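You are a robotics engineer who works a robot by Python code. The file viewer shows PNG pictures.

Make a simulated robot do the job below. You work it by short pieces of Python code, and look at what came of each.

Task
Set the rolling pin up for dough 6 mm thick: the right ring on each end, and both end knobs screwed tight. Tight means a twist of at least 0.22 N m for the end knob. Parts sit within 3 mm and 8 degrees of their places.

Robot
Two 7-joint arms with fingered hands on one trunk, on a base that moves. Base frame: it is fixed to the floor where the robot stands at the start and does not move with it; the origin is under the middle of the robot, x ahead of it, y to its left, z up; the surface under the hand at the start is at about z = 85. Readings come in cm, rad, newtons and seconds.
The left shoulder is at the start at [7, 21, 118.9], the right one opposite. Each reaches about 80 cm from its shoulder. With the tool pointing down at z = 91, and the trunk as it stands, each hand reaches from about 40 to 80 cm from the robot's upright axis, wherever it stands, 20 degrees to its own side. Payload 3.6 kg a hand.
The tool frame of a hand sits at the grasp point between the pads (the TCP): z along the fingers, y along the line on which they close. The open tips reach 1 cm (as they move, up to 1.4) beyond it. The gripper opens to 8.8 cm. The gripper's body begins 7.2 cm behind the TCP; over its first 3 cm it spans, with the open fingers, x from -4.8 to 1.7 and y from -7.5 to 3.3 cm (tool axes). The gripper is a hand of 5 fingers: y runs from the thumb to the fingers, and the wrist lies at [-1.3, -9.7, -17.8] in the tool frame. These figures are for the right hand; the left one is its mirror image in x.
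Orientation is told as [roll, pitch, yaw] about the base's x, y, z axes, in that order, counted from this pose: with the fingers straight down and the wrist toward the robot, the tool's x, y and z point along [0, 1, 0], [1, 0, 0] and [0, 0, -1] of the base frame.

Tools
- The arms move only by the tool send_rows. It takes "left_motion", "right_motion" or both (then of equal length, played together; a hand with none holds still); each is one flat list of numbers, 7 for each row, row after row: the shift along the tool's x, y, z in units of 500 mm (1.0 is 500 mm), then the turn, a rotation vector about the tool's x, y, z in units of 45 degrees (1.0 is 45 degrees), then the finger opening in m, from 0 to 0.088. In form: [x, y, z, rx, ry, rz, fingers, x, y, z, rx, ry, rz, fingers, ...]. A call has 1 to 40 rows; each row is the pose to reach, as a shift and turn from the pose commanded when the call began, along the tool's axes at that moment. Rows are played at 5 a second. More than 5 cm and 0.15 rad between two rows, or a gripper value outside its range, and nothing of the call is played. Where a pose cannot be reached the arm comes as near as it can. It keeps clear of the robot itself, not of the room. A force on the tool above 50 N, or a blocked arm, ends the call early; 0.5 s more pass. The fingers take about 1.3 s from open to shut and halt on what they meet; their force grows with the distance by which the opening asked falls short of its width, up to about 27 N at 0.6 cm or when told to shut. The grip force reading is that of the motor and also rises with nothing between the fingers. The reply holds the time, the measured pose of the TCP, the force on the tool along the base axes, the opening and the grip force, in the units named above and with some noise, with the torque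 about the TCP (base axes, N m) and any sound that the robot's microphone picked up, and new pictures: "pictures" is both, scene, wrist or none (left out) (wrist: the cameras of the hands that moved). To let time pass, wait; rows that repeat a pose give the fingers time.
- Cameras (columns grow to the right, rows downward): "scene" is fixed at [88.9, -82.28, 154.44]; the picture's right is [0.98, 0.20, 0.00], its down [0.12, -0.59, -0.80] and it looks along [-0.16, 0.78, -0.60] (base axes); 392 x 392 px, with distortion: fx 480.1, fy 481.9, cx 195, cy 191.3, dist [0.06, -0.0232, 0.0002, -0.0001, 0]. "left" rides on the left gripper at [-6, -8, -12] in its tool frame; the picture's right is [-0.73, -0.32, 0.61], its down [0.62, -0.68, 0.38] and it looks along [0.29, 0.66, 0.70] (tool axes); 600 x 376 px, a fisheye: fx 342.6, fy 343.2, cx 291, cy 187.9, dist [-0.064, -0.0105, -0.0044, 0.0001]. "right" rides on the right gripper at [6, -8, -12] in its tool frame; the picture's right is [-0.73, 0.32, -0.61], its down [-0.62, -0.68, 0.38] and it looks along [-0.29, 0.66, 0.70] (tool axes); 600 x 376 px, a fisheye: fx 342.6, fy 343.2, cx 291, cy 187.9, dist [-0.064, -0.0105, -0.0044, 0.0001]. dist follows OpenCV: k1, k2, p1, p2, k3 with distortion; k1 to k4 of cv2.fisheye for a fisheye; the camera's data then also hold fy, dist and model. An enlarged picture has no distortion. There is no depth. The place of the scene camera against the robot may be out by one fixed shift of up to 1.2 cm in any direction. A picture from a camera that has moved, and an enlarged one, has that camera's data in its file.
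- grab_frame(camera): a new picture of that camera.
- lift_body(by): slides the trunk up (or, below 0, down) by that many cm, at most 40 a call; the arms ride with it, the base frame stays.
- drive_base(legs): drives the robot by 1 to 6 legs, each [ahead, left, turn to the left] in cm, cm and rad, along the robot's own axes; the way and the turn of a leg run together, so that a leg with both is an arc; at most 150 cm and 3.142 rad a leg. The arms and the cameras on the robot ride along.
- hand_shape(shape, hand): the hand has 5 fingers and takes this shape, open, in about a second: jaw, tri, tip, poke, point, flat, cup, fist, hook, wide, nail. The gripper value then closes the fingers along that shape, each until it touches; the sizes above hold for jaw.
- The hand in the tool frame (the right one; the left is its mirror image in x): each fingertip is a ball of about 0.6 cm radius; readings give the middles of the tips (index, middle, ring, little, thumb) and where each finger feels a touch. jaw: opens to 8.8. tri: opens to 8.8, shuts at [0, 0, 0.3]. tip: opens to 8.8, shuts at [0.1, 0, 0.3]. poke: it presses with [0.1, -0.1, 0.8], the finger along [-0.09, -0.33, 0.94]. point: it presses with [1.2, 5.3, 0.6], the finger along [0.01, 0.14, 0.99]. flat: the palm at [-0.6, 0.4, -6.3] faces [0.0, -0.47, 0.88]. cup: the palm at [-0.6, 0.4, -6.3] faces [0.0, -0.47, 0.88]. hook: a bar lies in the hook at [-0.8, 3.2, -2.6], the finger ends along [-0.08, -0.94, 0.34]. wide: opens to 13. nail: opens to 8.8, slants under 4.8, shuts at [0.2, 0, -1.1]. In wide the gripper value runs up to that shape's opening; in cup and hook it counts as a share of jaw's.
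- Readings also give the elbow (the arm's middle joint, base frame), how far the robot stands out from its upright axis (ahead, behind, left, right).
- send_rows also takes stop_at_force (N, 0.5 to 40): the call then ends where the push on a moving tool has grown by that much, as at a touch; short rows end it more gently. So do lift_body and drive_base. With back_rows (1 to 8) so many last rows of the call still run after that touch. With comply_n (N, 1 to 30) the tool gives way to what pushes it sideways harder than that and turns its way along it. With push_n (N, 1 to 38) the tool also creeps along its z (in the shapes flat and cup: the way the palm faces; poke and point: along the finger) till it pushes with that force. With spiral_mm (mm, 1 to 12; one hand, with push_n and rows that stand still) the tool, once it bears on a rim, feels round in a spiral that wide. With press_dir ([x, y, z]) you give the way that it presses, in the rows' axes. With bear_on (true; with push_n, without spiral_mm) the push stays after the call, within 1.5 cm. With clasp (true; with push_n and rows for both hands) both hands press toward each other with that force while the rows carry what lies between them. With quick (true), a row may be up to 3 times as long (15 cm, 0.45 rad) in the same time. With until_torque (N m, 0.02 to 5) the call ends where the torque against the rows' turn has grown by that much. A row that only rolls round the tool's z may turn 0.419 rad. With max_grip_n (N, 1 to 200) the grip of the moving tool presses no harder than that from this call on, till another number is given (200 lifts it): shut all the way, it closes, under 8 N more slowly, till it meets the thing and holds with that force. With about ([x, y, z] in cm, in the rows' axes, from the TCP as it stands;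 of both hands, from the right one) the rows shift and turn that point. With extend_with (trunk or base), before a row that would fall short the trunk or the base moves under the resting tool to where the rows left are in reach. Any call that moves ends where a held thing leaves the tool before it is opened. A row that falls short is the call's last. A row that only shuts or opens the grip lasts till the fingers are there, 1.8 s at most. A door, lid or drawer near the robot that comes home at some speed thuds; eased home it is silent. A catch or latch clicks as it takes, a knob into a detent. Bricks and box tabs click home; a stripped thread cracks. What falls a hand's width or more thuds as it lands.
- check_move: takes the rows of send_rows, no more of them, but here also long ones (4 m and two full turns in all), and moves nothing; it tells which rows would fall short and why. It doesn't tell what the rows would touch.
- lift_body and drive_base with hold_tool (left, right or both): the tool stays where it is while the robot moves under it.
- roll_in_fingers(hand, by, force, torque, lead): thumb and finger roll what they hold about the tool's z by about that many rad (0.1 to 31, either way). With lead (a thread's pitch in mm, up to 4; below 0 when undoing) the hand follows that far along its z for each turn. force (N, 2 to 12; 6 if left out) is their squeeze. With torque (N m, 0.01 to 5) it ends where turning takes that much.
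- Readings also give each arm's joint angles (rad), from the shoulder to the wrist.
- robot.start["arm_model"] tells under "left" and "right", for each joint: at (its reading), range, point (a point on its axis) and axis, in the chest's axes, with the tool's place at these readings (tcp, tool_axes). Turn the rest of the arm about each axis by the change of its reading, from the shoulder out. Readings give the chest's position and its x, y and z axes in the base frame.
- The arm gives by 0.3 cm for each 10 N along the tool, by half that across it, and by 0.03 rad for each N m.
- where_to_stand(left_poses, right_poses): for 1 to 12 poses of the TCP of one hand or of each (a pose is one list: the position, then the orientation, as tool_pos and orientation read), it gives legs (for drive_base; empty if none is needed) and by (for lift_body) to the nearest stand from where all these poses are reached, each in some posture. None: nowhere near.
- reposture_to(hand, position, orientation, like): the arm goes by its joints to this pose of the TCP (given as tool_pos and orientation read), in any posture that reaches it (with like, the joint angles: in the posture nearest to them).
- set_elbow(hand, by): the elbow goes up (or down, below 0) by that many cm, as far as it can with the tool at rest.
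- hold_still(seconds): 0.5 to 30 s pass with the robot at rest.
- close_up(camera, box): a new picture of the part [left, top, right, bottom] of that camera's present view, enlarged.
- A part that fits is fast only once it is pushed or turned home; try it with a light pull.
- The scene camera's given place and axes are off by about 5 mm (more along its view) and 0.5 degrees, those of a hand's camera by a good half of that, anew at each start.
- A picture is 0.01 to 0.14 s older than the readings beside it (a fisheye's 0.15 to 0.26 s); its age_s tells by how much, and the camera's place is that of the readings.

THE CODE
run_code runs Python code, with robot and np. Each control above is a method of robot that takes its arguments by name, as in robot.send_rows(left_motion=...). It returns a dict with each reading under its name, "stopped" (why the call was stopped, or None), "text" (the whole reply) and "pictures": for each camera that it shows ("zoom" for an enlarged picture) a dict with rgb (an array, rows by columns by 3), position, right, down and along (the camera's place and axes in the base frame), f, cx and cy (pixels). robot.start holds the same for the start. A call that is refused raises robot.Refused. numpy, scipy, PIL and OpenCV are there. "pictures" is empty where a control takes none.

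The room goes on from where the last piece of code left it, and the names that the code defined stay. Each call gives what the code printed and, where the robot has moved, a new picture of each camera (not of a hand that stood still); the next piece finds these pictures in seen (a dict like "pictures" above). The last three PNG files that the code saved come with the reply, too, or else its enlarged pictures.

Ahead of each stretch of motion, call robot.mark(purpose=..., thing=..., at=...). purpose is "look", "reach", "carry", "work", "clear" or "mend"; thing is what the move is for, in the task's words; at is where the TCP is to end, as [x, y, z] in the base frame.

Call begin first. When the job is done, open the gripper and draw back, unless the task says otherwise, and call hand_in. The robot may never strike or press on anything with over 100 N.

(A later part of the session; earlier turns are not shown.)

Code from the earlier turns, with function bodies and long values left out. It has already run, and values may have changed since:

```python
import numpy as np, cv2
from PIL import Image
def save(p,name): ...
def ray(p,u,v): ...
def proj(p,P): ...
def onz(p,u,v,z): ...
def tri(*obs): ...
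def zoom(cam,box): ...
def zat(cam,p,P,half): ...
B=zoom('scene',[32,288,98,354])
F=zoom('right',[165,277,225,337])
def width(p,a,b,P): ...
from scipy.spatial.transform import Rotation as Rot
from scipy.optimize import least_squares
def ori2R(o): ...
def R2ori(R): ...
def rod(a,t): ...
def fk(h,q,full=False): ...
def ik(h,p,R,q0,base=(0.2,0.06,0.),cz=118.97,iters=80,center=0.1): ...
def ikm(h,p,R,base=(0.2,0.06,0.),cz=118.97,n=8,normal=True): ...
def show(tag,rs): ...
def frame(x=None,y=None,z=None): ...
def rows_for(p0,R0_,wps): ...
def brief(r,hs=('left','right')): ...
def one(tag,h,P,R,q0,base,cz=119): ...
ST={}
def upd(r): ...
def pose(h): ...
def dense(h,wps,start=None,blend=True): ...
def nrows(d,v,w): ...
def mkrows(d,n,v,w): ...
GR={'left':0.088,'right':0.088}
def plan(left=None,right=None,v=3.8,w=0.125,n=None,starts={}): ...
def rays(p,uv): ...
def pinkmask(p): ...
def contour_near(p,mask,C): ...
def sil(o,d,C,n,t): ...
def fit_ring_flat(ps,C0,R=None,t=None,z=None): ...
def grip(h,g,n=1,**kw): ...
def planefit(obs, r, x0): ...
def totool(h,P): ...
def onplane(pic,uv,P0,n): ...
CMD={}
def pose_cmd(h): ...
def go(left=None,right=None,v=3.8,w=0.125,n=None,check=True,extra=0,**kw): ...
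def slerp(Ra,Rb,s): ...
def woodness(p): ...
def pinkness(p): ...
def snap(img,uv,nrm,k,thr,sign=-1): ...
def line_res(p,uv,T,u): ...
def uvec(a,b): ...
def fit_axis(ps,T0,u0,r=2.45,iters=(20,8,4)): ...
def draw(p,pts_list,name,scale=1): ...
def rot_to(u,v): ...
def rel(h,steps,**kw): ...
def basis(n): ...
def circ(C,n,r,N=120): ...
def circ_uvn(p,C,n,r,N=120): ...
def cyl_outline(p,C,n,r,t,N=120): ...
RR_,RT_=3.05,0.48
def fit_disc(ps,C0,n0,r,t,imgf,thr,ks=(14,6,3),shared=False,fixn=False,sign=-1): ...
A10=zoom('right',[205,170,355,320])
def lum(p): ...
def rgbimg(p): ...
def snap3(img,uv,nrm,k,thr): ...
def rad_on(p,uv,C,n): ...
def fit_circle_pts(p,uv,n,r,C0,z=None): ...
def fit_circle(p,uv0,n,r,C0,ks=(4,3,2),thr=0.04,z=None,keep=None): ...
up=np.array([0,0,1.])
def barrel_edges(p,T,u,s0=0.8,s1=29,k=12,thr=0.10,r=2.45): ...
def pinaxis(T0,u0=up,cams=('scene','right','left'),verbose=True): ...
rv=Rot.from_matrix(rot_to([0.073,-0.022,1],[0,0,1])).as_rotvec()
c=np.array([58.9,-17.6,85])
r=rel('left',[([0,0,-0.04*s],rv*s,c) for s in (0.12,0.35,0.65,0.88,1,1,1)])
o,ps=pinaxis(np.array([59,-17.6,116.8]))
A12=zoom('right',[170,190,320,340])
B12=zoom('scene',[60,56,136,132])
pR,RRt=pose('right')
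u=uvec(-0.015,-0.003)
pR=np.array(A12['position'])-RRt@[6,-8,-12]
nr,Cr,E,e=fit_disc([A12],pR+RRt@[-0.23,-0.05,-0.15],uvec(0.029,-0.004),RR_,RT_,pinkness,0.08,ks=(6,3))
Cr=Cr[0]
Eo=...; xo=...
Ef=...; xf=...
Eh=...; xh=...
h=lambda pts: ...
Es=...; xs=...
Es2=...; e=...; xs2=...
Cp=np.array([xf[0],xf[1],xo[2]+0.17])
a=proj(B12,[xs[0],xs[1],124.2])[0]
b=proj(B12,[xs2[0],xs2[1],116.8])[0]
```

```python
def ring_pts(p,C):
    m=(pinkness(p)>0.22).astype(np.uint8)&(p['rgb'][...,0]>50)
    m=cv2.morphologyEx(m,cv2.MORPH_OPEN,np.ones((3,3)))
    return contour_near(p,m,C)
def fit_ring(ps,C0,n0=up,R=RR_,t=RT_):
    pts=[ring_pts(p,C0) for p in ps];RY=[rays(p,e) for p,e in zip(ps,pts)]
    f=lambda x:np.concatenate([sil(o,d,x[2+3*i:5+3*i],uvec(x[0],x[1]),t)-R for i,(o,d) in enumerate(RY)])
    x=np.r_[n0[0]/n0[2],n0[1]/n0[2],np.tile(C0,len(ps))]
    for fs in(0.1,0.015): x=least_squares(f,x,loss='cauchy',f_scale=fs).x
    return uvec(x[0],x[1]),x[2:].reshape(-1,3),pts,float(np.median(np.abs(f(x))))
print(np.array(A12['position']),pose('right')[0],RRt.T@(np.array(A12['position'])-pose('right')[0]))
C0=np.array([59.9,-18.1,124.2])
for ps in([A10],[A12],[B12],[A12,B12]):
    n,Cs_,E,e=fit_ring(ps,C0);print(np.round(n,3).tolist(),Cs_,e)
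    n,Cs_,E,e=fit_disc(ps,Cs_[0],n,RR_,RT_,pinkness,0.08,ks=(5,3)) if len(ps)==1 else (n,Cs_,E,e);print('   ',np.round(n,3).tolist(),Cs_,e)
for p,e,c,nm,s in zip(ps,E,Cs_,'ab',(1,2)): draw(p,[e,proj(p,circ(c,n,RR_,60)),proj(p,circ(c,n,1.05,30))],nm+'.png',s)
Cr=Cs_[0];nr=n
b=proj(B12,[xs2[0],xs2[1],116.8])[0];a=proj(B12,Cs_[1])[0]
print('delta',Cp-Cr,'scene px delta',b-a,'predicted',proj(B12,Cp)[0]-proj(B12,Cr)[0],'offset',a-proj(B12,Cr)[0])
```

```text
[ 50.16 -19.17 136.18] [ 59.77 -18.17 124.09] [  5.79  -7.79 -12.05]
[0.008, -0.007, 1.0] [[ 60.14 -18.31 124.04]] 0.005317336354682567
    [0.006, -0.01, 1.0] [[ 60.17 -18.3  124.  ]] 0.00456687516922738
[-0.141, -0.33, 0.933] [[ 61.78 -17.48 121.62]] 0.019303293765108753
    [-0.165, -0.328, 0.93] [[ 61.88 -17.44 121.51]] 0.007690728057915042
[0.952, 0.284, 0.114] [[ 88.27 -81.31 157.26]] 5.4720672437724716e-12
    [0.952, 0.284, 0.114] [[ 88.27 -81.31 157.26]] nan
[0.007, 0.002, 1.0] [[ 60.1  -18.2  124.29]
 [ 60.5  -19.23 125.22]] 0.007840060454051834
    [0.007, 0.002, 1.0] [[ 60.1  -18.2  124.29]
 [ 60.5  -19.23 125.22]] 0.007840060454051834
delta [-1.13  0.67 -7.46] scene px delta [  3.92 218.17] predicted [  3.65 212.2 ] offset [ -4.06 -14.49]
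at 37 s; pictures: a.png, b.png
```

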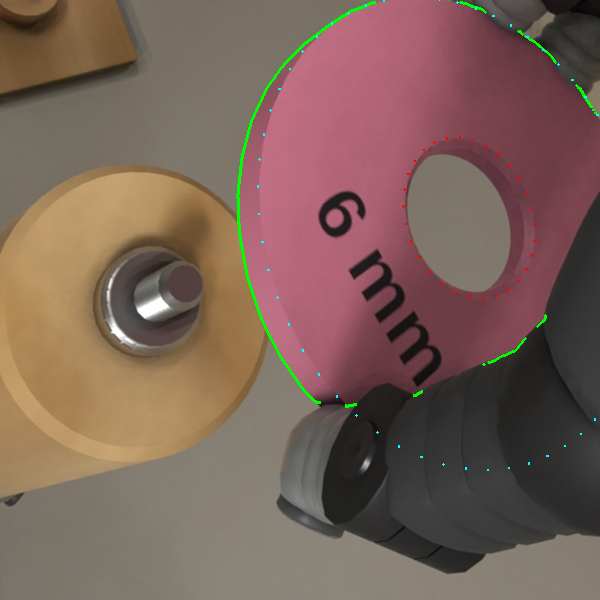

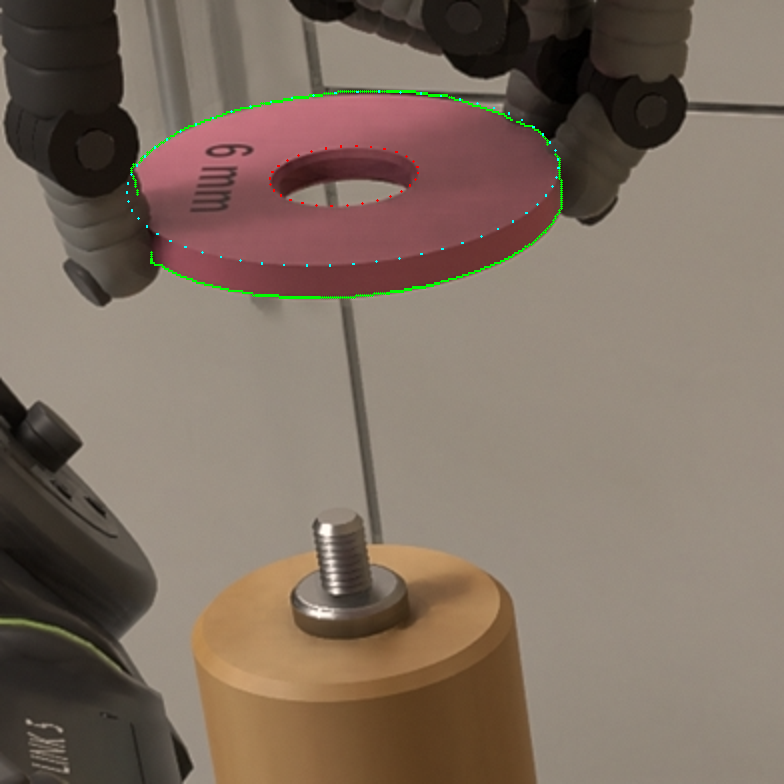

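```python
rv=Rot.from_matrix(rot_to(nr,u)).as_rotvec()
d=np.array([-1.05,0.69,-6.25])
robot.mark(purpose='carry',thing='6 mm ring',at=[58.75,-17.5,116.9])
CMD['right']=None
steps=[(np.r_[d[:2]*sx,d[2]*sz],rv*sx,Cr) for sx,sz in((.15,.06),(.45,.2),(.75,.4),(.95,.6),(1,.77),(1,.9),(1,.97),(1,1),(1,1))]
r=rel('right',steps)
A13=zoom('right',[235,205,325,295]);B13=zoom('scene',[62,75,128,141])
save(A13,'a.png');Image.fromarray(B13['rgb']).resize((784,784),Image.BICUBIC).save('b.png')
```

```text
t 39.1 stopped None
  right pos [58.58, -17.53, 117.84] ori [-0.004, -0.014, 0.746] F [0.9, -0.2, 0.2] T [-0.04, 0.03, 0.02] open 5.58 grip 8.0 
     q [2.119, 0.944, -1.733, 1.873, 1.747, -1.119, 0.333] elbow [35.47, -48.44, 129.37]
at 39 s; pictures: scene, right, a.png, b.png
```

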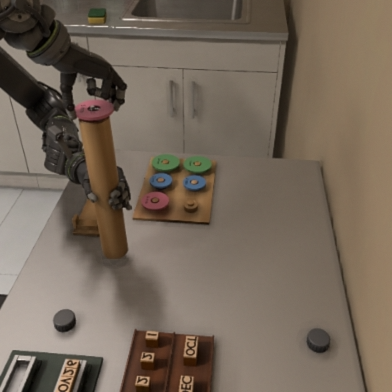

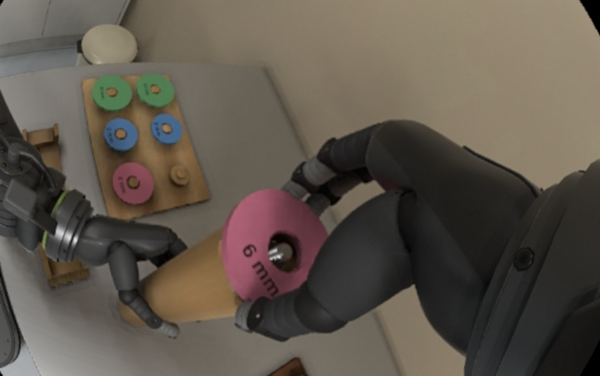

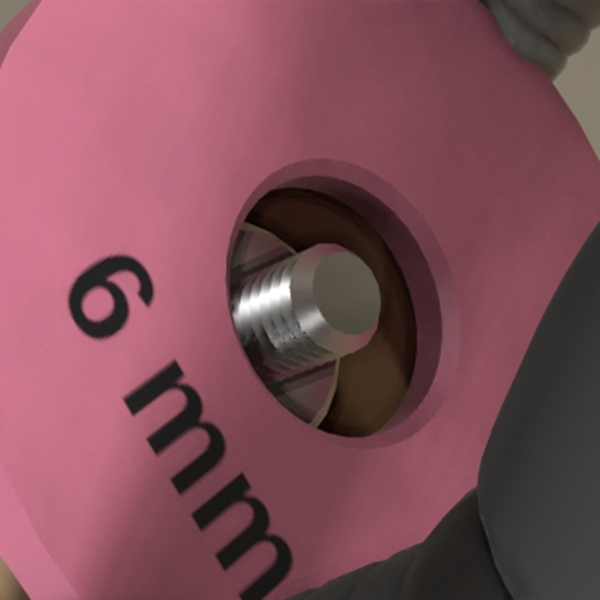

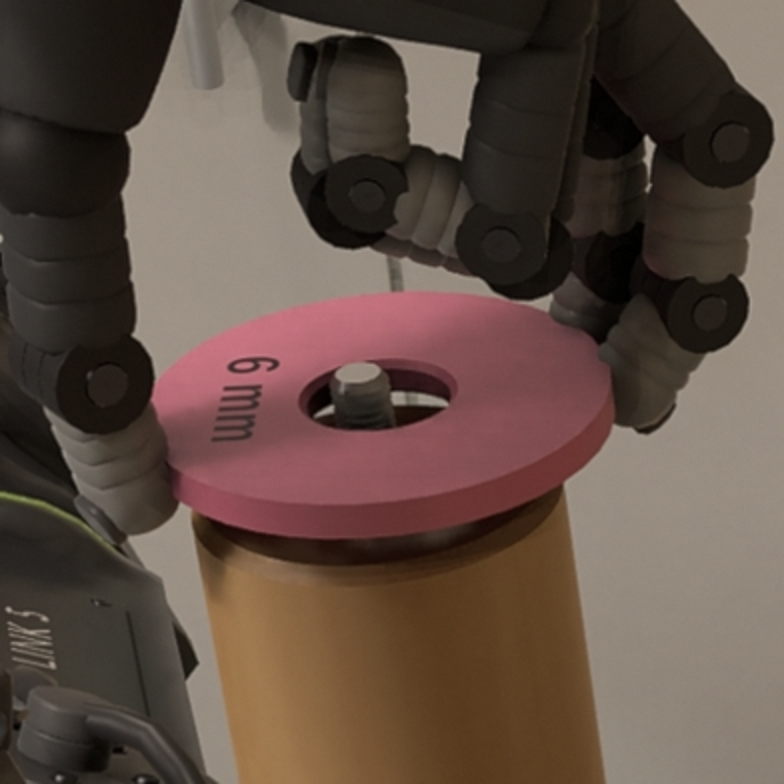

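```python
def shifted(p,uv,P):
    """copy of picture p with its place shifted so that pixel uv looks at P"""
    o,d=ray(p,*uv);q=dict(p);q['position']=o+(P-o)-d*((P-o)@d);return q
def at_range(p,uv,rg): o,d=ray(p,*uv);return o+d*rg
RING_RANGE=np.linalg.norm(Cr-np.array(A12['position']));print(RING_RANGE)
Cn=at_range(A13,(341.5,303.5),RING_RANGE)
Bs=shifted(B13,h([378,394]),Cn)
P,e=tri((A13,346,292),(Bs,*h([357,373])));print('stud tip rel. ring top centre',P-Cn,e)
print('hub rel',P-1.2*u-Cn)
```

```text
15.528279575270362
stud tip rel. ring top centre [-0.24  0.02  0.31] [0.04, 0.04]
hub rel [-0.22  0.02 -0.89]
at 39 s; pictures: none, as the robot has not moved
```

```python
steps=[([-0.15,0.02,-0.05],[0,0,0],None),([-0.22,0.02,-0.15],[0,0,0],None)]+[([-0.22+0.015*0.1*i,0.02,-0.15-0.1*i],[0,0,0],None) for i in range(1,11)]
r=rel('right',steps,stop_at_force=2.5)
print(r['left_contact_force'],r['right_touch'])
A13=zoom('right',[235,205,325,295]);B13=zoom('scene',[62,77,128,143])
save(A13,'a.png');Image.fromarray(B13['rgb']).resize((784,784),Image.BICUBIC).save('b.png')
```

```text
t 42.1 stopped stopped in row 12 (right hand): the force on the tool changed by as much as was asked; the commanded pose now lies on the row's line, as far along as the tool got
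  right pos [58.55, -17.65, 117.0] ori [-0.004, -0.014, 0.746] F [-0.1, 0.2, 1.5] T [-0.02, -0.02, 0.03] open 5.56 grip 8.0 
     q [2.126, 0.958, -1.765, 1.899, 1.737, -1.093, 0.344] elbow [35.05, -48.53, 129.28]
[-0.5, -1.2, 0.7] [[0.61, 2.92, 0.18], [-0.75, 2.87, 0.29], None, None, [0.0, -3.1, 0.27]]
at 42 s; pictures: scene, right, a.png, b.png
```

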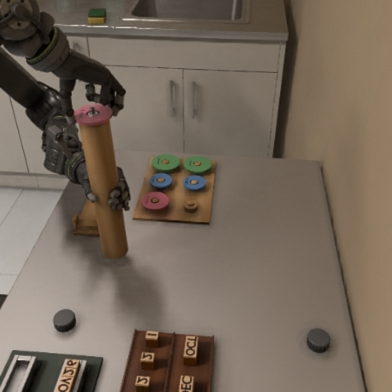

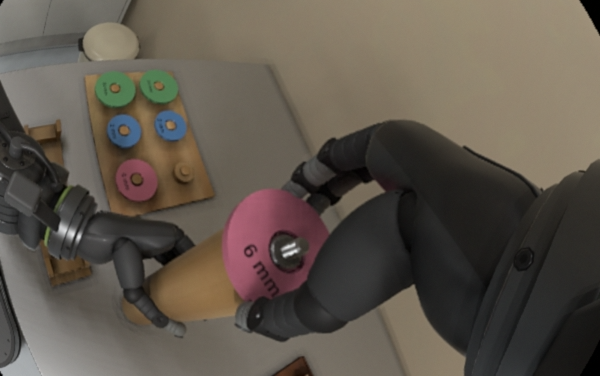

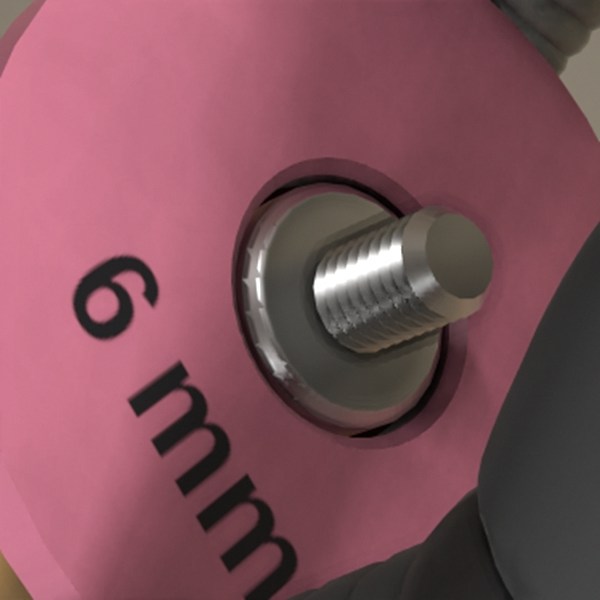

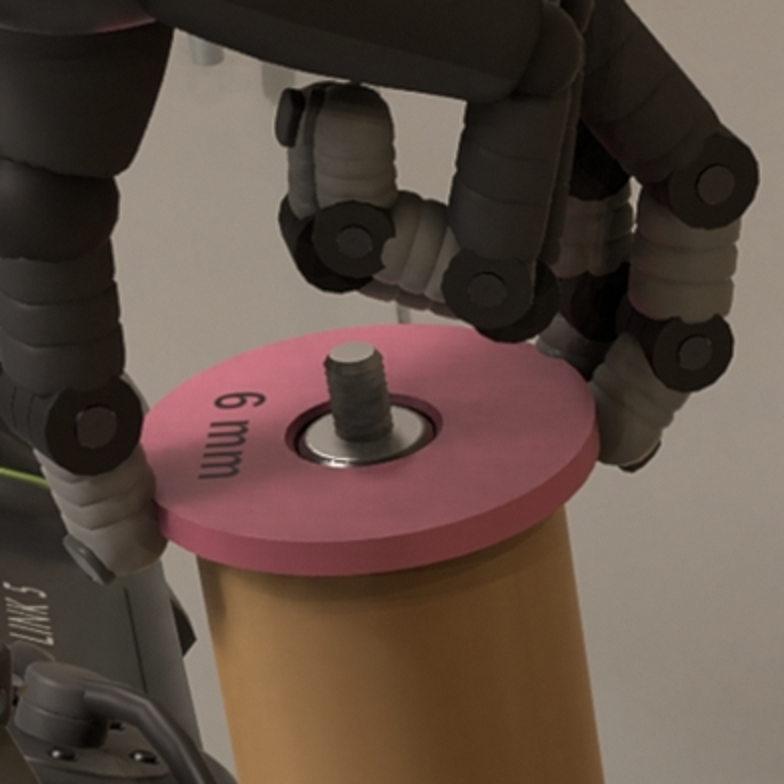

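```python
robot.mark(purpose='clear',thing='6 mm ring',at=[58.5,-17.6,121])
r=grip('right',0.078)
p,Rr=pose('right');Rk=ori2R([0,0,0.7])
robot.mark(purpose='reach',thing='end knob',at=[56.1,-34.5,86.3])
r=go(right=[(p+[0,0,4.5],Rr,0.078),([57.5,-27,121],Rk,0.07),([56.1,-34.5,110],Rk,0.06),([56.1,-34.5,92.5],Rk,0.06)])
r=upd(robot.hand_shape(shape='tip',hand='right'));GR['right']=0.088;print(r['right_fingertips'],r['right_opening'],r['right_tool_pos'])
fr=robot.grab_frame(camera='right')['pictures']['right']
A14=zat('right',fr,[56.1,-34.5,86],48);B14=zoom('scene',[62,85,128,151])
```

```text
t 43.8 stopped None
  right pos [58.56, -17.64, 116.97] ori [-0.004, -0.014, 0.746] F [0.3, 0.6, 0.3] T [0.03, 0.02, 0.0] open 7.86 grip 0.0 
     q [2.126, 0.958, -1.766, 1.901, 1.735, -1.091, 0.344] elbow [35.05, -48.53, 129.28]
   tips [[0.69, 4.49, 0.36], [-0.74, 4.46, 0.26], [-2.07, -0.62, -4.73], [-3.07, -0.68, -5.15], [-0.03, -4.6, 0.35]]
   left_touch: [[-0.72, 2.51, -1.85], [0.91, 1.36, -0.36], [2.35, 1.55, -0.45], [3.74, 2.41, -3.32], [0.0, -2.32, -1.76]]
t 47.0 stopped None
  right pos [56.29, -34.38, 92.52] ori [-0.006, -0.001, 0.701] F [0.7, -0.3, 0.3] T [-0.01, -0.01, 0.04] open 6.24 grip 0.0 
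     q [1.614, 1.433, -1.922, 1.972, 1.477, -0.639, -0.047] elbow [25.99, -56.43, 119.05]
[[0.09, 4.86, 0.21], [-0.81, -0.35, -3.55], [-2.14, -0.64, -4.62], [-3.07, -0.68, -5.15], [-0.02, -5.04, 0.08]] 7.68 [56.3, -34.38, 92.55]
at 48 s; pictures: scene, right, 128_zoom.png, 129_zoom.png
```

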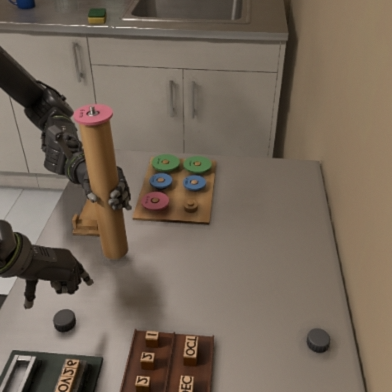

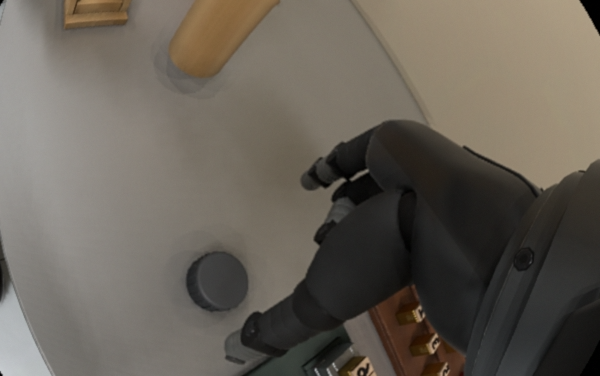

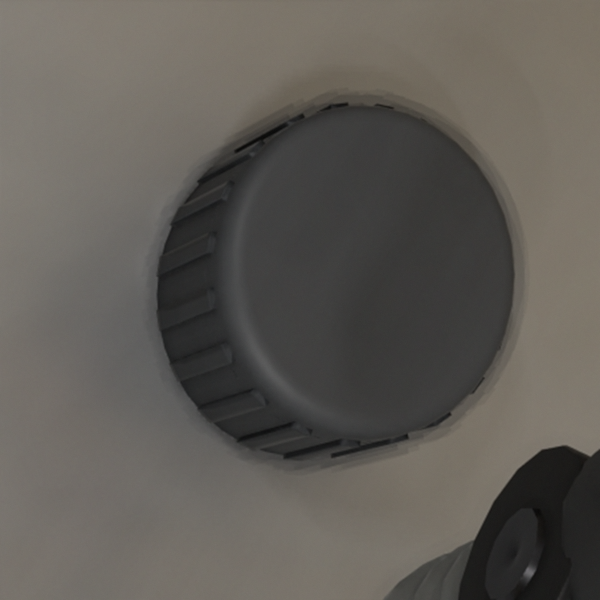

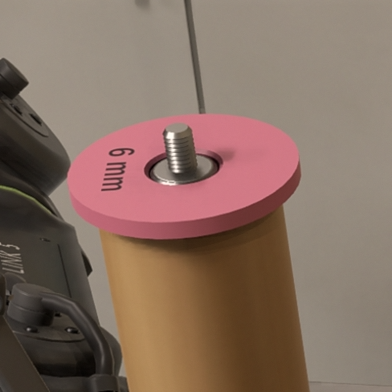

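```python
def fit_knob(ps,C0,R=None,t=None,z=None,n=up,ks=(14,6,3),thr=0.15,R0=1.88,t0=1.6,keep=None):
    imgs=[lum(p) for p in ps];x=np.r_[C0,R0,t0]
    g=lambda x:(np.array([x[0],x[1],z or x[2]]),R or x[3],t or x[4])
    for k in ks:
        C,rr,tt=g(x);E=[]
        for p,im in zip(ps,imgs):
            uv,nr=cyl_outline(p,C,n,rr,tt,160)
            if keep: m=keep(uv);uv,nr=uv[m],nr[m]
            E.append(snap(im,uv,nr,k,thr,+1))
        RY=[rays(p,e) for p,e in zip(ps,E)]
        def f(x):
            C,rr,tt=g(x);return np.concatenate([sil(o,d,C,n,tt)-rr for o,d in RY])
        x=least_squares(f,x,loss='cauchy',f_scale=0.02).x
    return g(x),E,float(np.median(np.abs(f(x))))
print(tri((A14,372,268),(F,336,285)),tri((A14,372,268),(B,189,173)))
for ps in([A14],[F],[B]):
    g,E_,e=fit_knob(ps,np.array([56.1,-34.5,86.7]),z=86.7,ks=(25,12,5,3));print(g,e)
g,E_,e=fit_knob([A14,F],np.array([56.1,-34.5,86.7]),ks=(25,12,5,3));print(g,e)
draw(A14,[E_[0],proj(A14,circ(g[0],up,g[1],60)),proj(A14,circ(g[0]-[0,0,g[2]],up,g[1],60))],'a.png')
```

```text
(array([ 56.44, -34.62,  86.28]), [0.06, 0.06]) (array([ 56.06, -34.66,  87.08]), [0.0, 0.0])
(array([ 56.28, -34.63,  86.7 ]), np.float64(1.7639086146496783), np.float64(1.5665136260398738)) 0.004301916868389544
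(array([ 56.26, -34.4 ,  86.7 ]), np.float64(1.8112597345259367), np.float64(1.3972070691714482)) 0.009128737217912963
(array([ 55.91, -34.47,  86.7 ]), np.float64(1.8133835335244943), np.float64(1.5974231050842926)) 0.007695894441243301
(array([ 56.4 , -34.54,  86.26]), np.float64(1.817968227773246), np.float64(1.4824650134235764)) 0.009166741641397191
at 48 s; pictures: a.png
```

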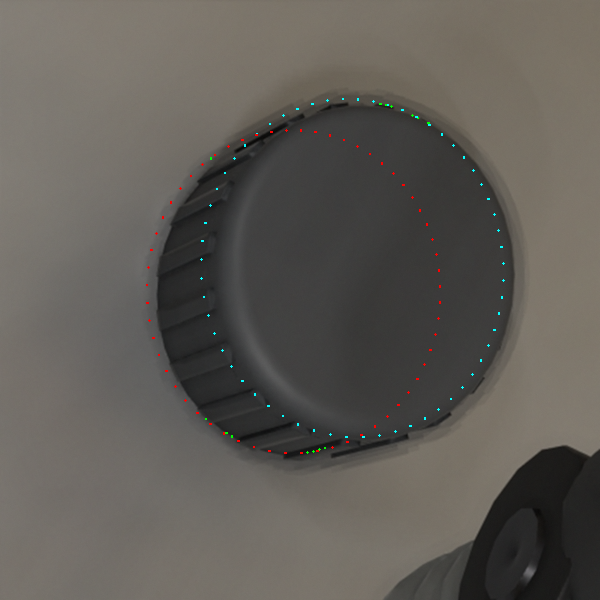

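```python
robot.mark(purpose='reach',thing='end knob',at=[56.25,-34.58,86.3])
CMD['right']=None
r=go(right=[([56.25,-34.58,86.3],Rk,0.055)],v=1.3,extra=1)
print(r['right_fingertips'])
r=grip('right',0.0,max_grip_n=10)
A15=zoom('right',[225,195,345,315]);B15=zoom('scene',[30,285,96,351])
```

```text
t 50.3 stopped None
  right pos [56.31, -34.62, 86.16] ori [0.002, 0.001, 0.699] F [-0.3, -0.4, -1.0] T [0.01, 0.01, 0.02] open 5.54 grip 0.1 
     q [1.47, 1.361, -1.97, 1.878, 1.414, -0.459, -0.042] elbow [27.64, -55.52, 117.59]
[[-0.01, 3.38, 0.31], [-0.83, -0.43, -4.0], [-2.14, -0.64, -4.62], [-3.07, -0.68, -5.15], [0.06, -3.43, 0.33]]
t 52.0 stopped None
  right pos [56.32, -34.63, 86.15] ori [0.002, 0.001, 0.699] F [0.3, 0.2, 0.5] T [-0.03, -0.02, -0.04] open 3.01 grip 10.1 
     q [1.471, 1.361, -1.97, 1.878, 1.414, -0.459, -0.042] elbow [27.34, -55.39, 117.81]
   tips [[0.08, 1.94, 0.34], [-0.65, -0.27, -4.36], [-2.06, -0.52, -4.87], [-3.03, -0.77, -5.33], [0.0, -2.31, 0.35]]
   left_touch: [[-0.74, 2.62, -1.89], [0.8, 1.41, -0.45], [2.36, 1.69, -0.54], [3.75, 2.24, -3.65], [-0.07, -2.25, -1.77]]
   right_touch: [[0.12, 1.67, 0.31], -, -, -, [-0.02, -1.96, 0.22]]
at 52 s; pictures: scene, right, 134_zoom.png, 135_zoom.png
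```

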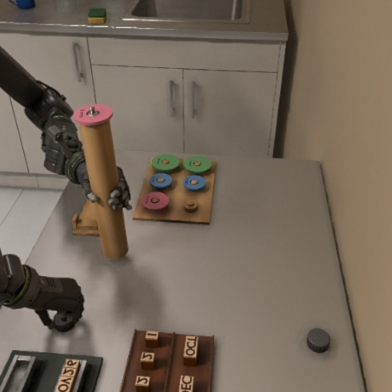

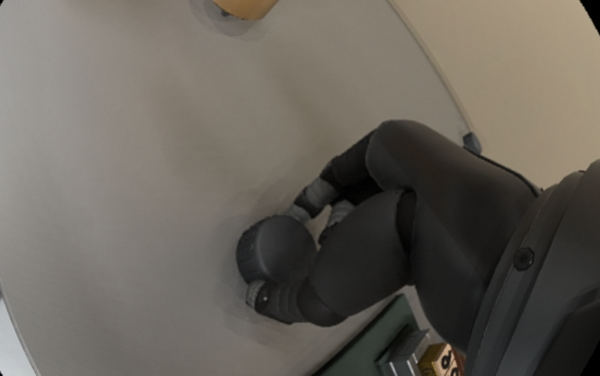

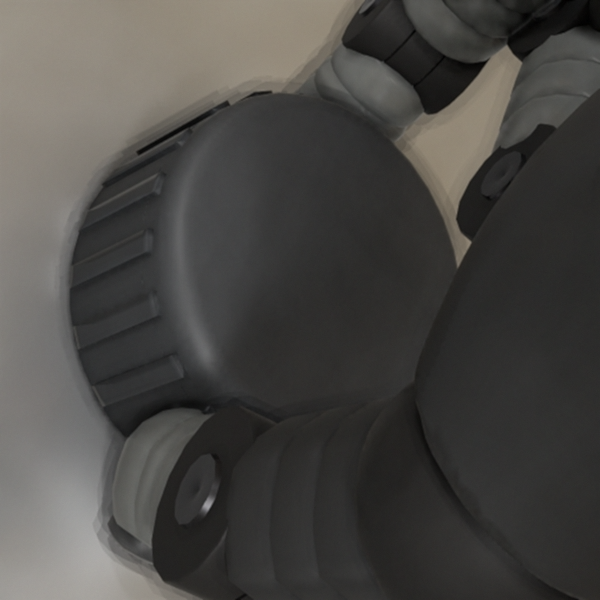

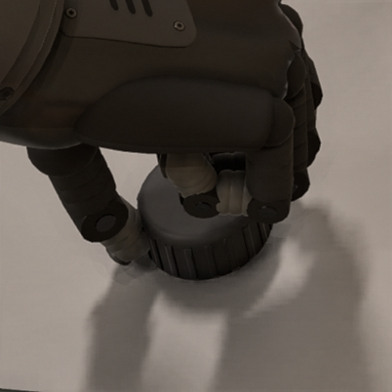

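```python
Rs=ori2R([0,0,1.2])
robot.mark(purpose='carry',thing='end knob',at=[58.75,-17.5,119.6])
r=go(right=[([56.3,-34.6,92],Rk,0.0),([56.8,-32,114],ori2R([0,0,0.9]),0.0),([57.8,-26,123],ori2R([0,0,1.1]),0.0),([58.7,-17.5,123],Rs,0.0)],v=3.3,extra=2)
print(r['right_touch'],r.get("right joints allow a turn about the tool's z of"))
A16=zoom('right',[185,190,335,340]);B16=zoom('scene',[58,58,134,134]);E16=zoom('left',[480,0,600,120])
save(A16,'a.png');Image.fromarray(B16['rgb']).resize((784,784),Image.BICUBIC).save('b.png');save(E16,'c.png')
```

```text
t 55.8 stopped None
  right pos [58.81, -17.52, 122.8] ori [0.006, 0.003, 1.199] F [-0.7, -0.2, -0.3] T [0.03, 0.0, -0.02] open 2.95 grip 10.1 
     q [2.126, 0.862, -1.681, 1.597, 2.143, -1.258, -0.312] elbow [36.58, -46.41, 130.96]
[[-0.02, 1.56, 0.31], None, None, None, [-0.09, -1.9, 0.19]] [2.094, -0.524]
at 56 s; pictures: scene, right, a.png, b.png, c.png
```

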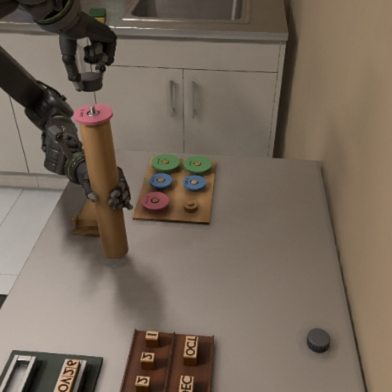

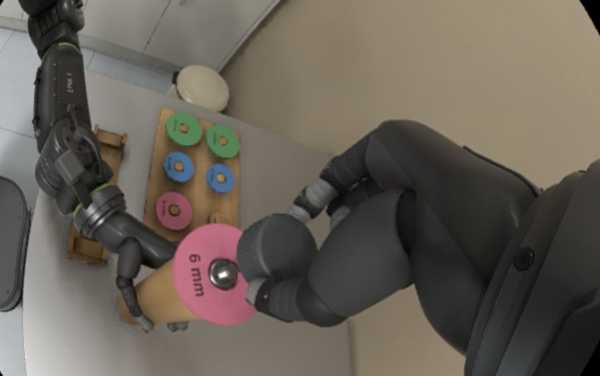

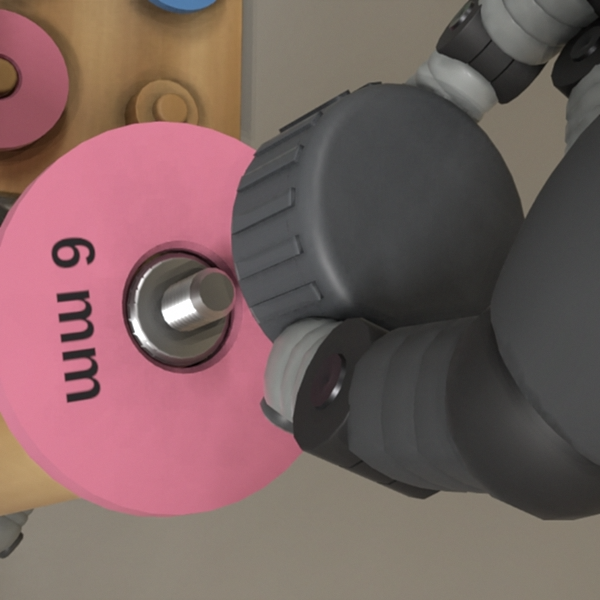

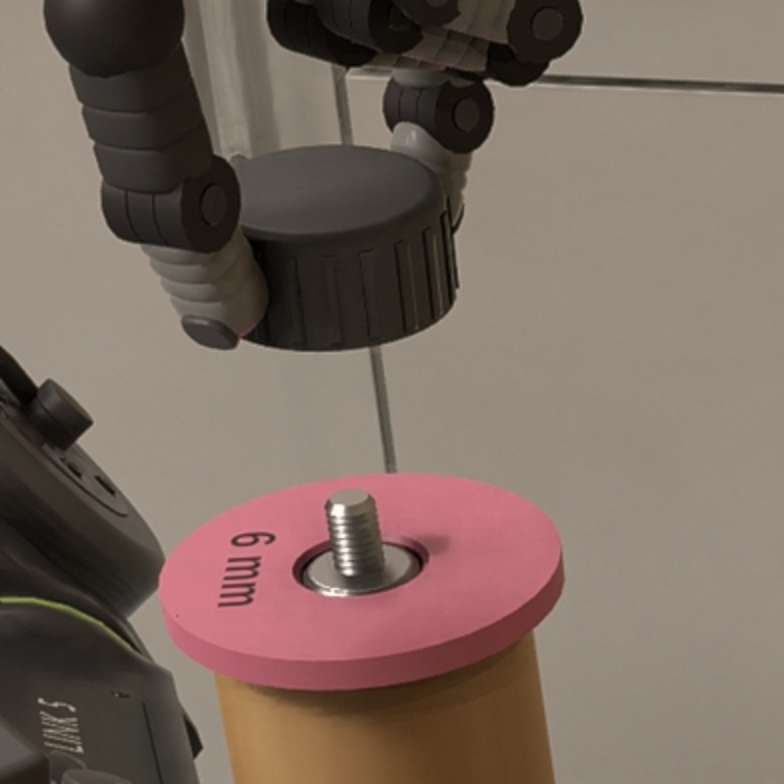

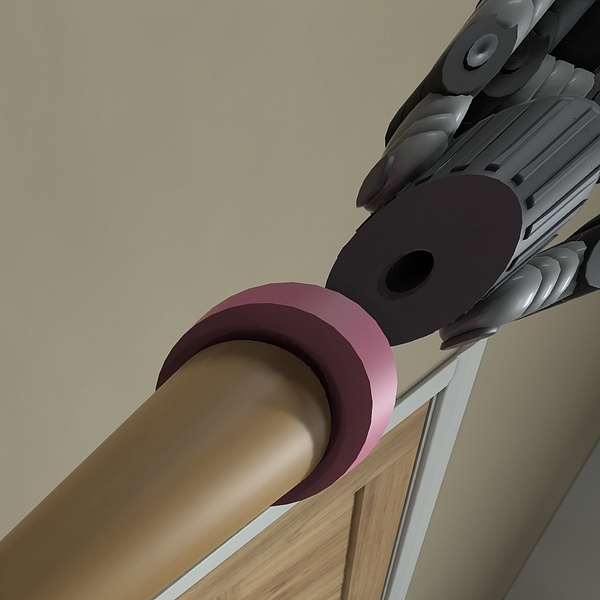

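```python
def fit_pts_cyl(ps,ptss,C0,n0,R,t,shared=True,fixn=False):
    RY=[rays(p,e) for p,e in zip(ps,ptss)];m=1 if shared else len(ps)
    nn=lambda x:np.array(n0) if fixn else uvec(x[0],x[1])
    f=lambda x:np.concatenate([sil(o,d,x[2:5] if shared else x[2+3*i:5+3*i],nn(x),t)-R for i,(o,d) in enumerate(RY)])
    x=least_squares(f,np.r_[n0[0]/n0[2],n0[1]/n0[2],np.tile(C0,m)],loss='soft_l1',f_scale=0.02).x
    return nn(x),x[2:].reshape(-1,3),np.round(f(x),2)
# ring as the common reference
n,Cs_,E,e=fit_ring([A16,B16],np.array([58.9,-17.5,117.2]),u);print('ring',np.round(n,3).tolist(),Cs_,e)
Cring=Cs_[0];nring=n
Bs=shifted(B16,proj(B16,Cs_[1])[0],Cring)
tip,e=tri((A16,217,289),(Bs,*h([350,497])));print('stud tip',tip,e,'rel ring',tip-Cring)
kA=[(232,230),(236,195),(250,163),(243,298),(262,332),(400,84),(490,135),(512,172),(523,210)]
kB=h([(262,344),(300,350),(360,349),(420,331),(452,303),(455,260),(250,163),(290,150),(330,145),(375,149)])
pR,RRt=pose('right');K0=pR+RRt@[0,-0.15,-0.5]
for R_,t_ in((1.78,1.55),(1.8,1.6),(1.82,1.6)):
    n,Ck,res=fit_pts_cyl([A16,Bs],[kA,kB],K0,up,R_,t_);print(R_,t_,np.round(n,3).tolist(),Ck,'bottom',Ck[0]-t_*n,np.abs(res).max(),'tool',RRt.T@(Ck[0]-t_*n-pR))
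n,Ck,res=fit_pts_cyl([A16,Bs],[kA,kB],K0,up,1.8,1.6);nk=n;Kb=Ck[0]-1.6*n
# left camera: ring underside and knob underside
rl=[(157,388),(175,350),(215,312),(250,290),(290,282),(340,292),(380,325),(398,385),(385,440),(340,485),(285,505)]
nl,Cl,res=fit_pts_cyl([E16],[rl],Cring,nring,RR_,RT_,fixn=True);print('ring in left',Cl,np.abs(res).max())
Es=shifted(E16,proj(E16,Cl[0])[0],Cring)
print('hole by left+right',tri((Es,409,273),(A16,*proj(A16,Kb)[0])),'left+scene',tri((Es,409,273),(Bs,*proj(Bs,Kb)[0])))
draw(A16,[proj(A16,circ(Ck[0],nk,1.8,60)),proj(A16,circ(Kb,nk,1.8,60)),proj(A16,circ(Cring,nring,RR_,60))],'a.png')
draw(Bs,[proj(Bs,circ(Ck[0],nk,1.8,60)),proj(Bs,circ(Kb,nk,1.8,60)),proj(Bs,circ(Cring,nring,RR_,60))],'b.png',2)
draw(Es,[proj(Es,circ(Ck[0],nk,1.8,60)),proj(Es,circ(Kb,nk,1.8,60)),proj(Es,circ(Cring-RT_*nring,nring,RR_,60))],'c.png')
```

```text
ring [-0.02, -0.01, 1.0] [[ 58.67 -17.51 117.22]
 [ 59.29 -18.73 118.27]] 0.006447566986659048
stud tip [ 58.65 -17.5  118.37] [0.01, 0.01] rel ring [-0.02  0.01  1.15]
1.78 1.55 [0.066, -0.024, 0.998] [[ 58.87 -17.61 123.33]] bottom [ 58.76 -17.58 121.78] 0.17 tool [ 0.02 -0.07  1.02]
1.8 1.6 [0.074, 0.015, 0.997] [[ 58.88 -17.64 123.38]] bottom [ 58.76 -17.66 121.78] 0.18 tool [-0.01 -0.15  1.02]
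1.82 1.6 [0.069, 0.021, 0.997] [[ 58.89 -17.64 123.39]] bottom [ 58.78 -17.68 121.79] 0.19 tool [-0.04 -0.15  1.01]
ring in left [[ 58.38 -17.67 117.06]] 0.06
hole by left+right (array([ 58.84, -17.58, 121.68]), [0.04, 0.04]) left+scene (array([ 58.75, -17.52, 121.68]), [0.06, 0.06])
at 56 s; pictures: a.png, b.png, c.png
```

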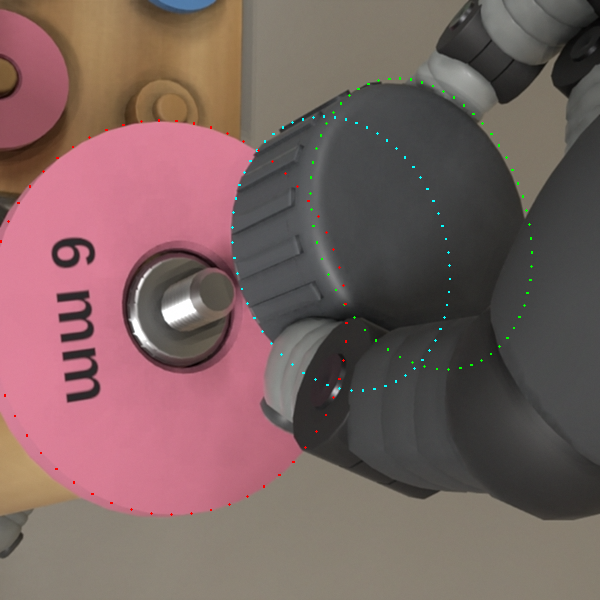

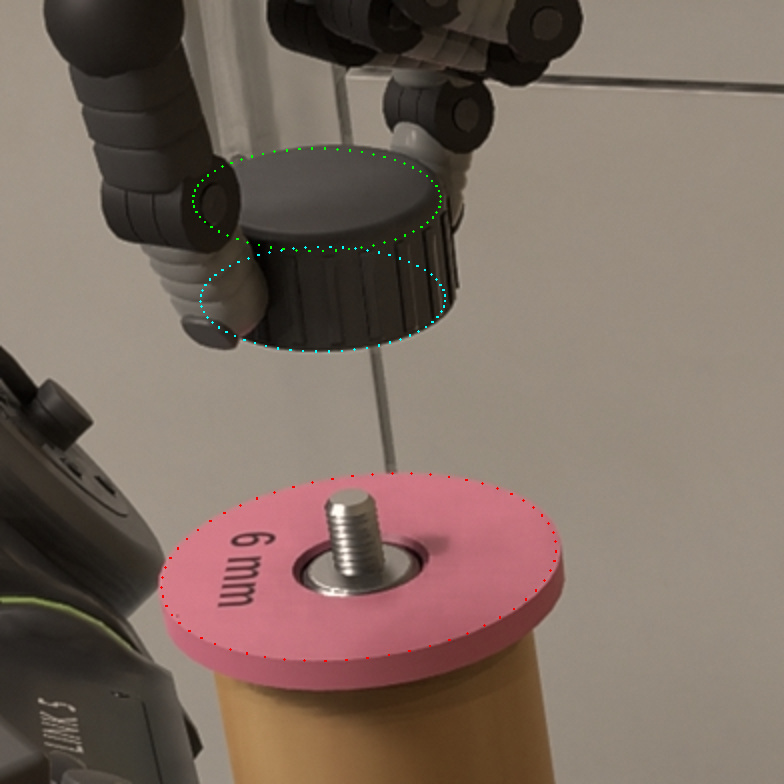

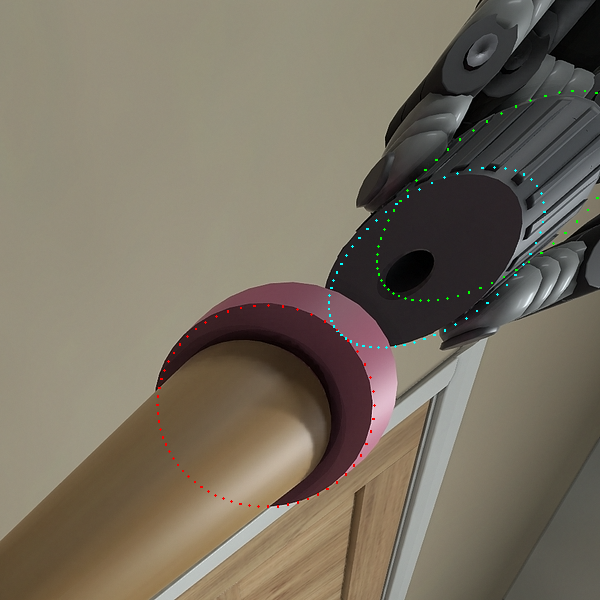

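```python
B17=zoom('scene',[70,66,112,108]);A17=zoom('right',[228,202,328,302]);E17=zoom('left',[535,10,600,75])
Image.fromarray(np.clip((B17['rgb']/255.)**0.6*255,0,255).astype(np.uint8)).resize((784,784),Image.BICUBIC).save('a.png')
Image.fromarray(np.clip((A17['rgb']/255.)**0.7*255,0,255).astype(np.uint8)).save('b.png')
Image.fromarray(np.clip((E17['rgb']/255.)**0.6*255,0,255).astype(np.uint8)).save('c.png')
print({k:v for k,v in E17.items() if k!='rgb'},{k:v for k,v in E16.items() if k!='rgb'})
```

```text
{'position': array([ 48.15, -10.88, 107.28]), 'right': array([-0.17, -0.68,  0.71]), 'down': array([-0.51, -0.56, -0.66]), 'along': array([ 0.85, -0.47, -0.25]), 'f': 355.0, 'cx': -161.5, 'cy': 761.1, 'age_s': 0.172} {'position': array([ 48.15, -10.88, 107.28]), 'right': array([-0.17, -0.68,  0.71]), 'down': array([-0.51, -0.56, -0.66]), 'along': array([ 0.85, -0.47, -0.25]), 'f': 313.6, 'cx': -72.8, 'cy': 672.4, 'age_s': 0.172}
at 56 s; pictures: a.png, b.png, c.png
```

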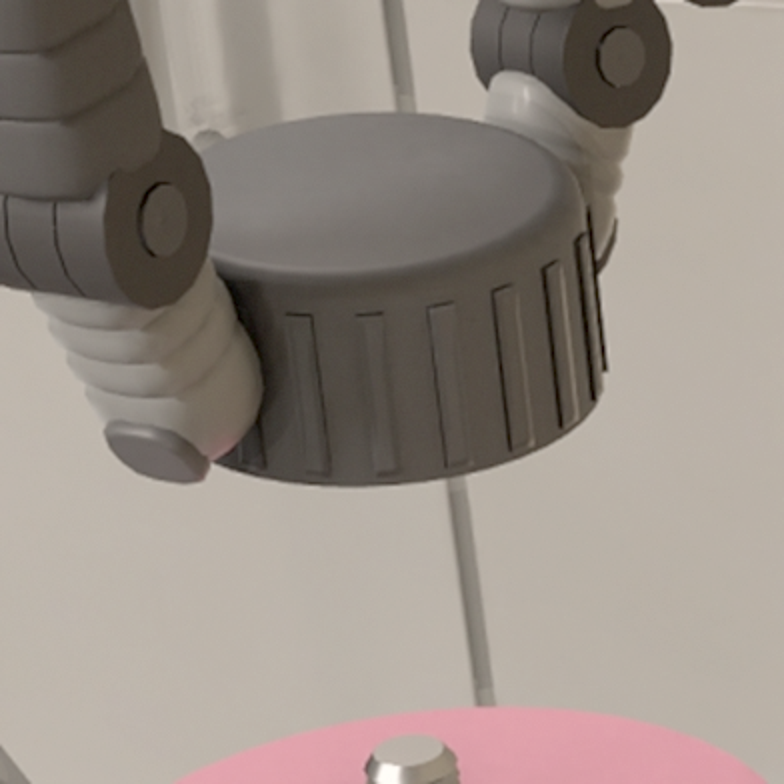

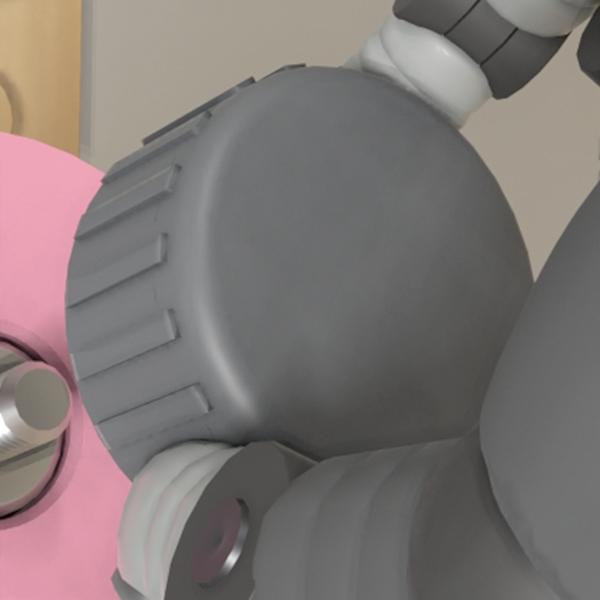

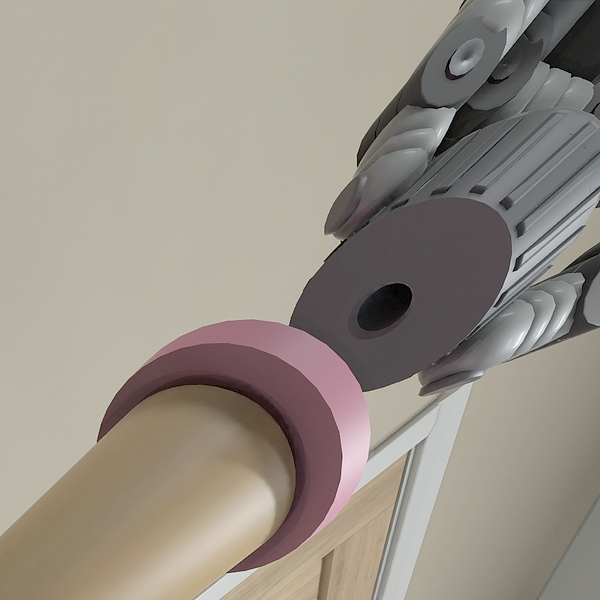

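```python
def axis_from_lines(obs):
    N=[]
    for p,segs in obs:
        for a,b in segs:
            n=np.cross(ray(p,*a)[1],ray(p,*b)[1]);N.append(n/np.linalg.norm(n))
    v=np.linalg.svd(np.array(N))[2][-1];v*=np.sign(v[2]);return v,np.round(np.array(N)@v,3).tolist()
sB=[(h(a),h(b)) for a,b in[((312,317),(328,472)),((429,307),(446,464)),((495,290),(510,446)),((543,268),(562,425)),((589,210),(607,368))]]
sA=[((205,411),(108,446)),((175,337),(82,380)),((163,261),(72,306)),((172,191),(80,238)),((252,78),(145,138))]
nk,res=axis_from_lines([(B17,sB),(A17,sA)]);print(np.round(nk,3).tolist(),res)
# underside circle in three views
B17s=dict(B17,position=Bs['position']);E17s=dict(E17,position=Es['position'])
eB=h([(215,464),(280,480),(350,486),(430,482),(500,465),(560,438),(598,402)])
eA=[(66,310),(70,255),(80,215),(72,360),(92,425),(130,478)]
eE=[(289,325),(305,287),(340,245),(385,214),(440,198),(490,205),(511,235),(505,277),(478,320),(420,372),(365,391)]
def f(x,obs): return np.concatenate([rad_on(p,e,x[:3],nk)-x[3] for p,e in obs])
for obs in([(B17s,eB),(A17,eA)],[(B17s,eB),(A17,eA),(E17s,eE)]):
    s=least_squares(f,[58.85,-17.5,121.7,1.75],args=(obs,));print(s.x,np.abs(s.fun).max(),'tip-bottom',tip-s.x[:3],'tool',RRt.T@(s.x[:3]-pR))
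Kb=s.x[:3]
o,ps=pinaxis(np.array([58.7,-17.5,116.6]),cams=('right','left'))
```

```text
[0.021, 0.009, 1.0] [0.016, 0.003, 0.01, -0.016, -0.013, 0.008, -0.015, -0.005, 0.008, 0.005]
[ 58.88 -17.57 121.77   1.87] 0.030205753081900655 tip-bottom [-0.23  0.07 -3.39] tool [-0.09 -0.02  1.03]
[ 58.87 -17.52 121.68   1.79] 0.08189808944209198 tip-bottom [-0.22  0.02 -3.31] tool [-0.06  0.03  1.12]
right [58.593, -17.561, -0.023, -0.007] 109 0.001
left [58.171, -17.504, -0.035, -0.002] 109 0.015
at 56 s; pictures: 148_zoom.png, 149_zoom.png
```

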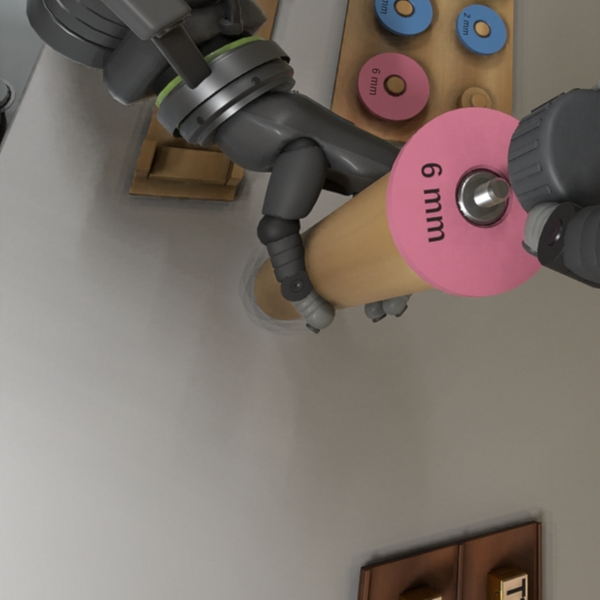

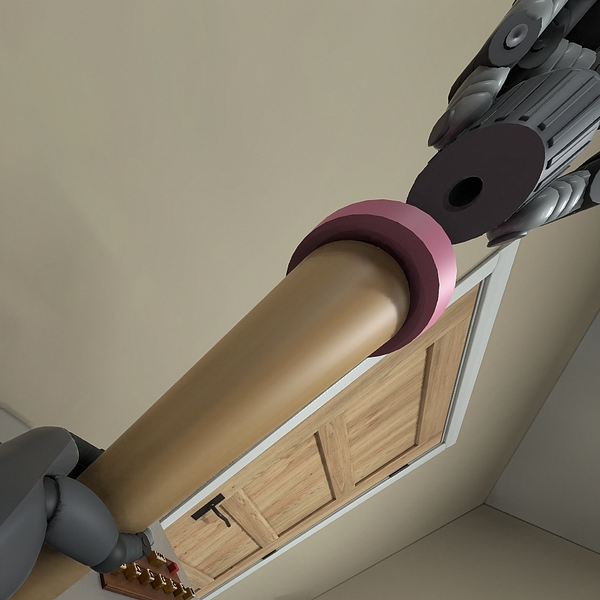

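```python
u=uvec(-0.025,-0.006)
rv=Rot.from_matrix(rot_to(nk,u)).as_rotvec()*0.85
d=tip-Kb;d[2]=-2.8
CMD['right']=None
steps=[(np.r_[d[:2]*sx,d[2]*sz],rv*sx,Kb) for sx,sz in((.25,.1),(.65,.33),(.92,.6),(1,.85),(1,1),(1,1))]
r=rel('right',steps)
A18=zoom('right',[205,202,325,322]);B18=zoom('scene',[70,85,118,133])
def gam(p,name,g=0.65,size=None):
    im=Image.fromarray(np.clip((p['rgb']/255.)**g*255,0,255).astype(np.uint8))
    (im.resize((size,size),Image.BICUBIC) if size else im).save(name)
gam(A18,'a.png');gam(B18,'b.png',size=784)
```

```text
t 57.3 stopped None
  right pos [58.5, -17.51, 120.06] ori [-0.03, -0.024, 1.199] F [0.0, -0.4, 0.3] T [-0.01, -0.04, 0.01] open 2.95 grip 9.9 
     q [2.087, 0.922, -1.688, 1.71, 2.075, -1.164, -0.293] elbow [36.24, -47.85, 129.73]
at 57 s; pictures: scene, right, a.png, b.png
```

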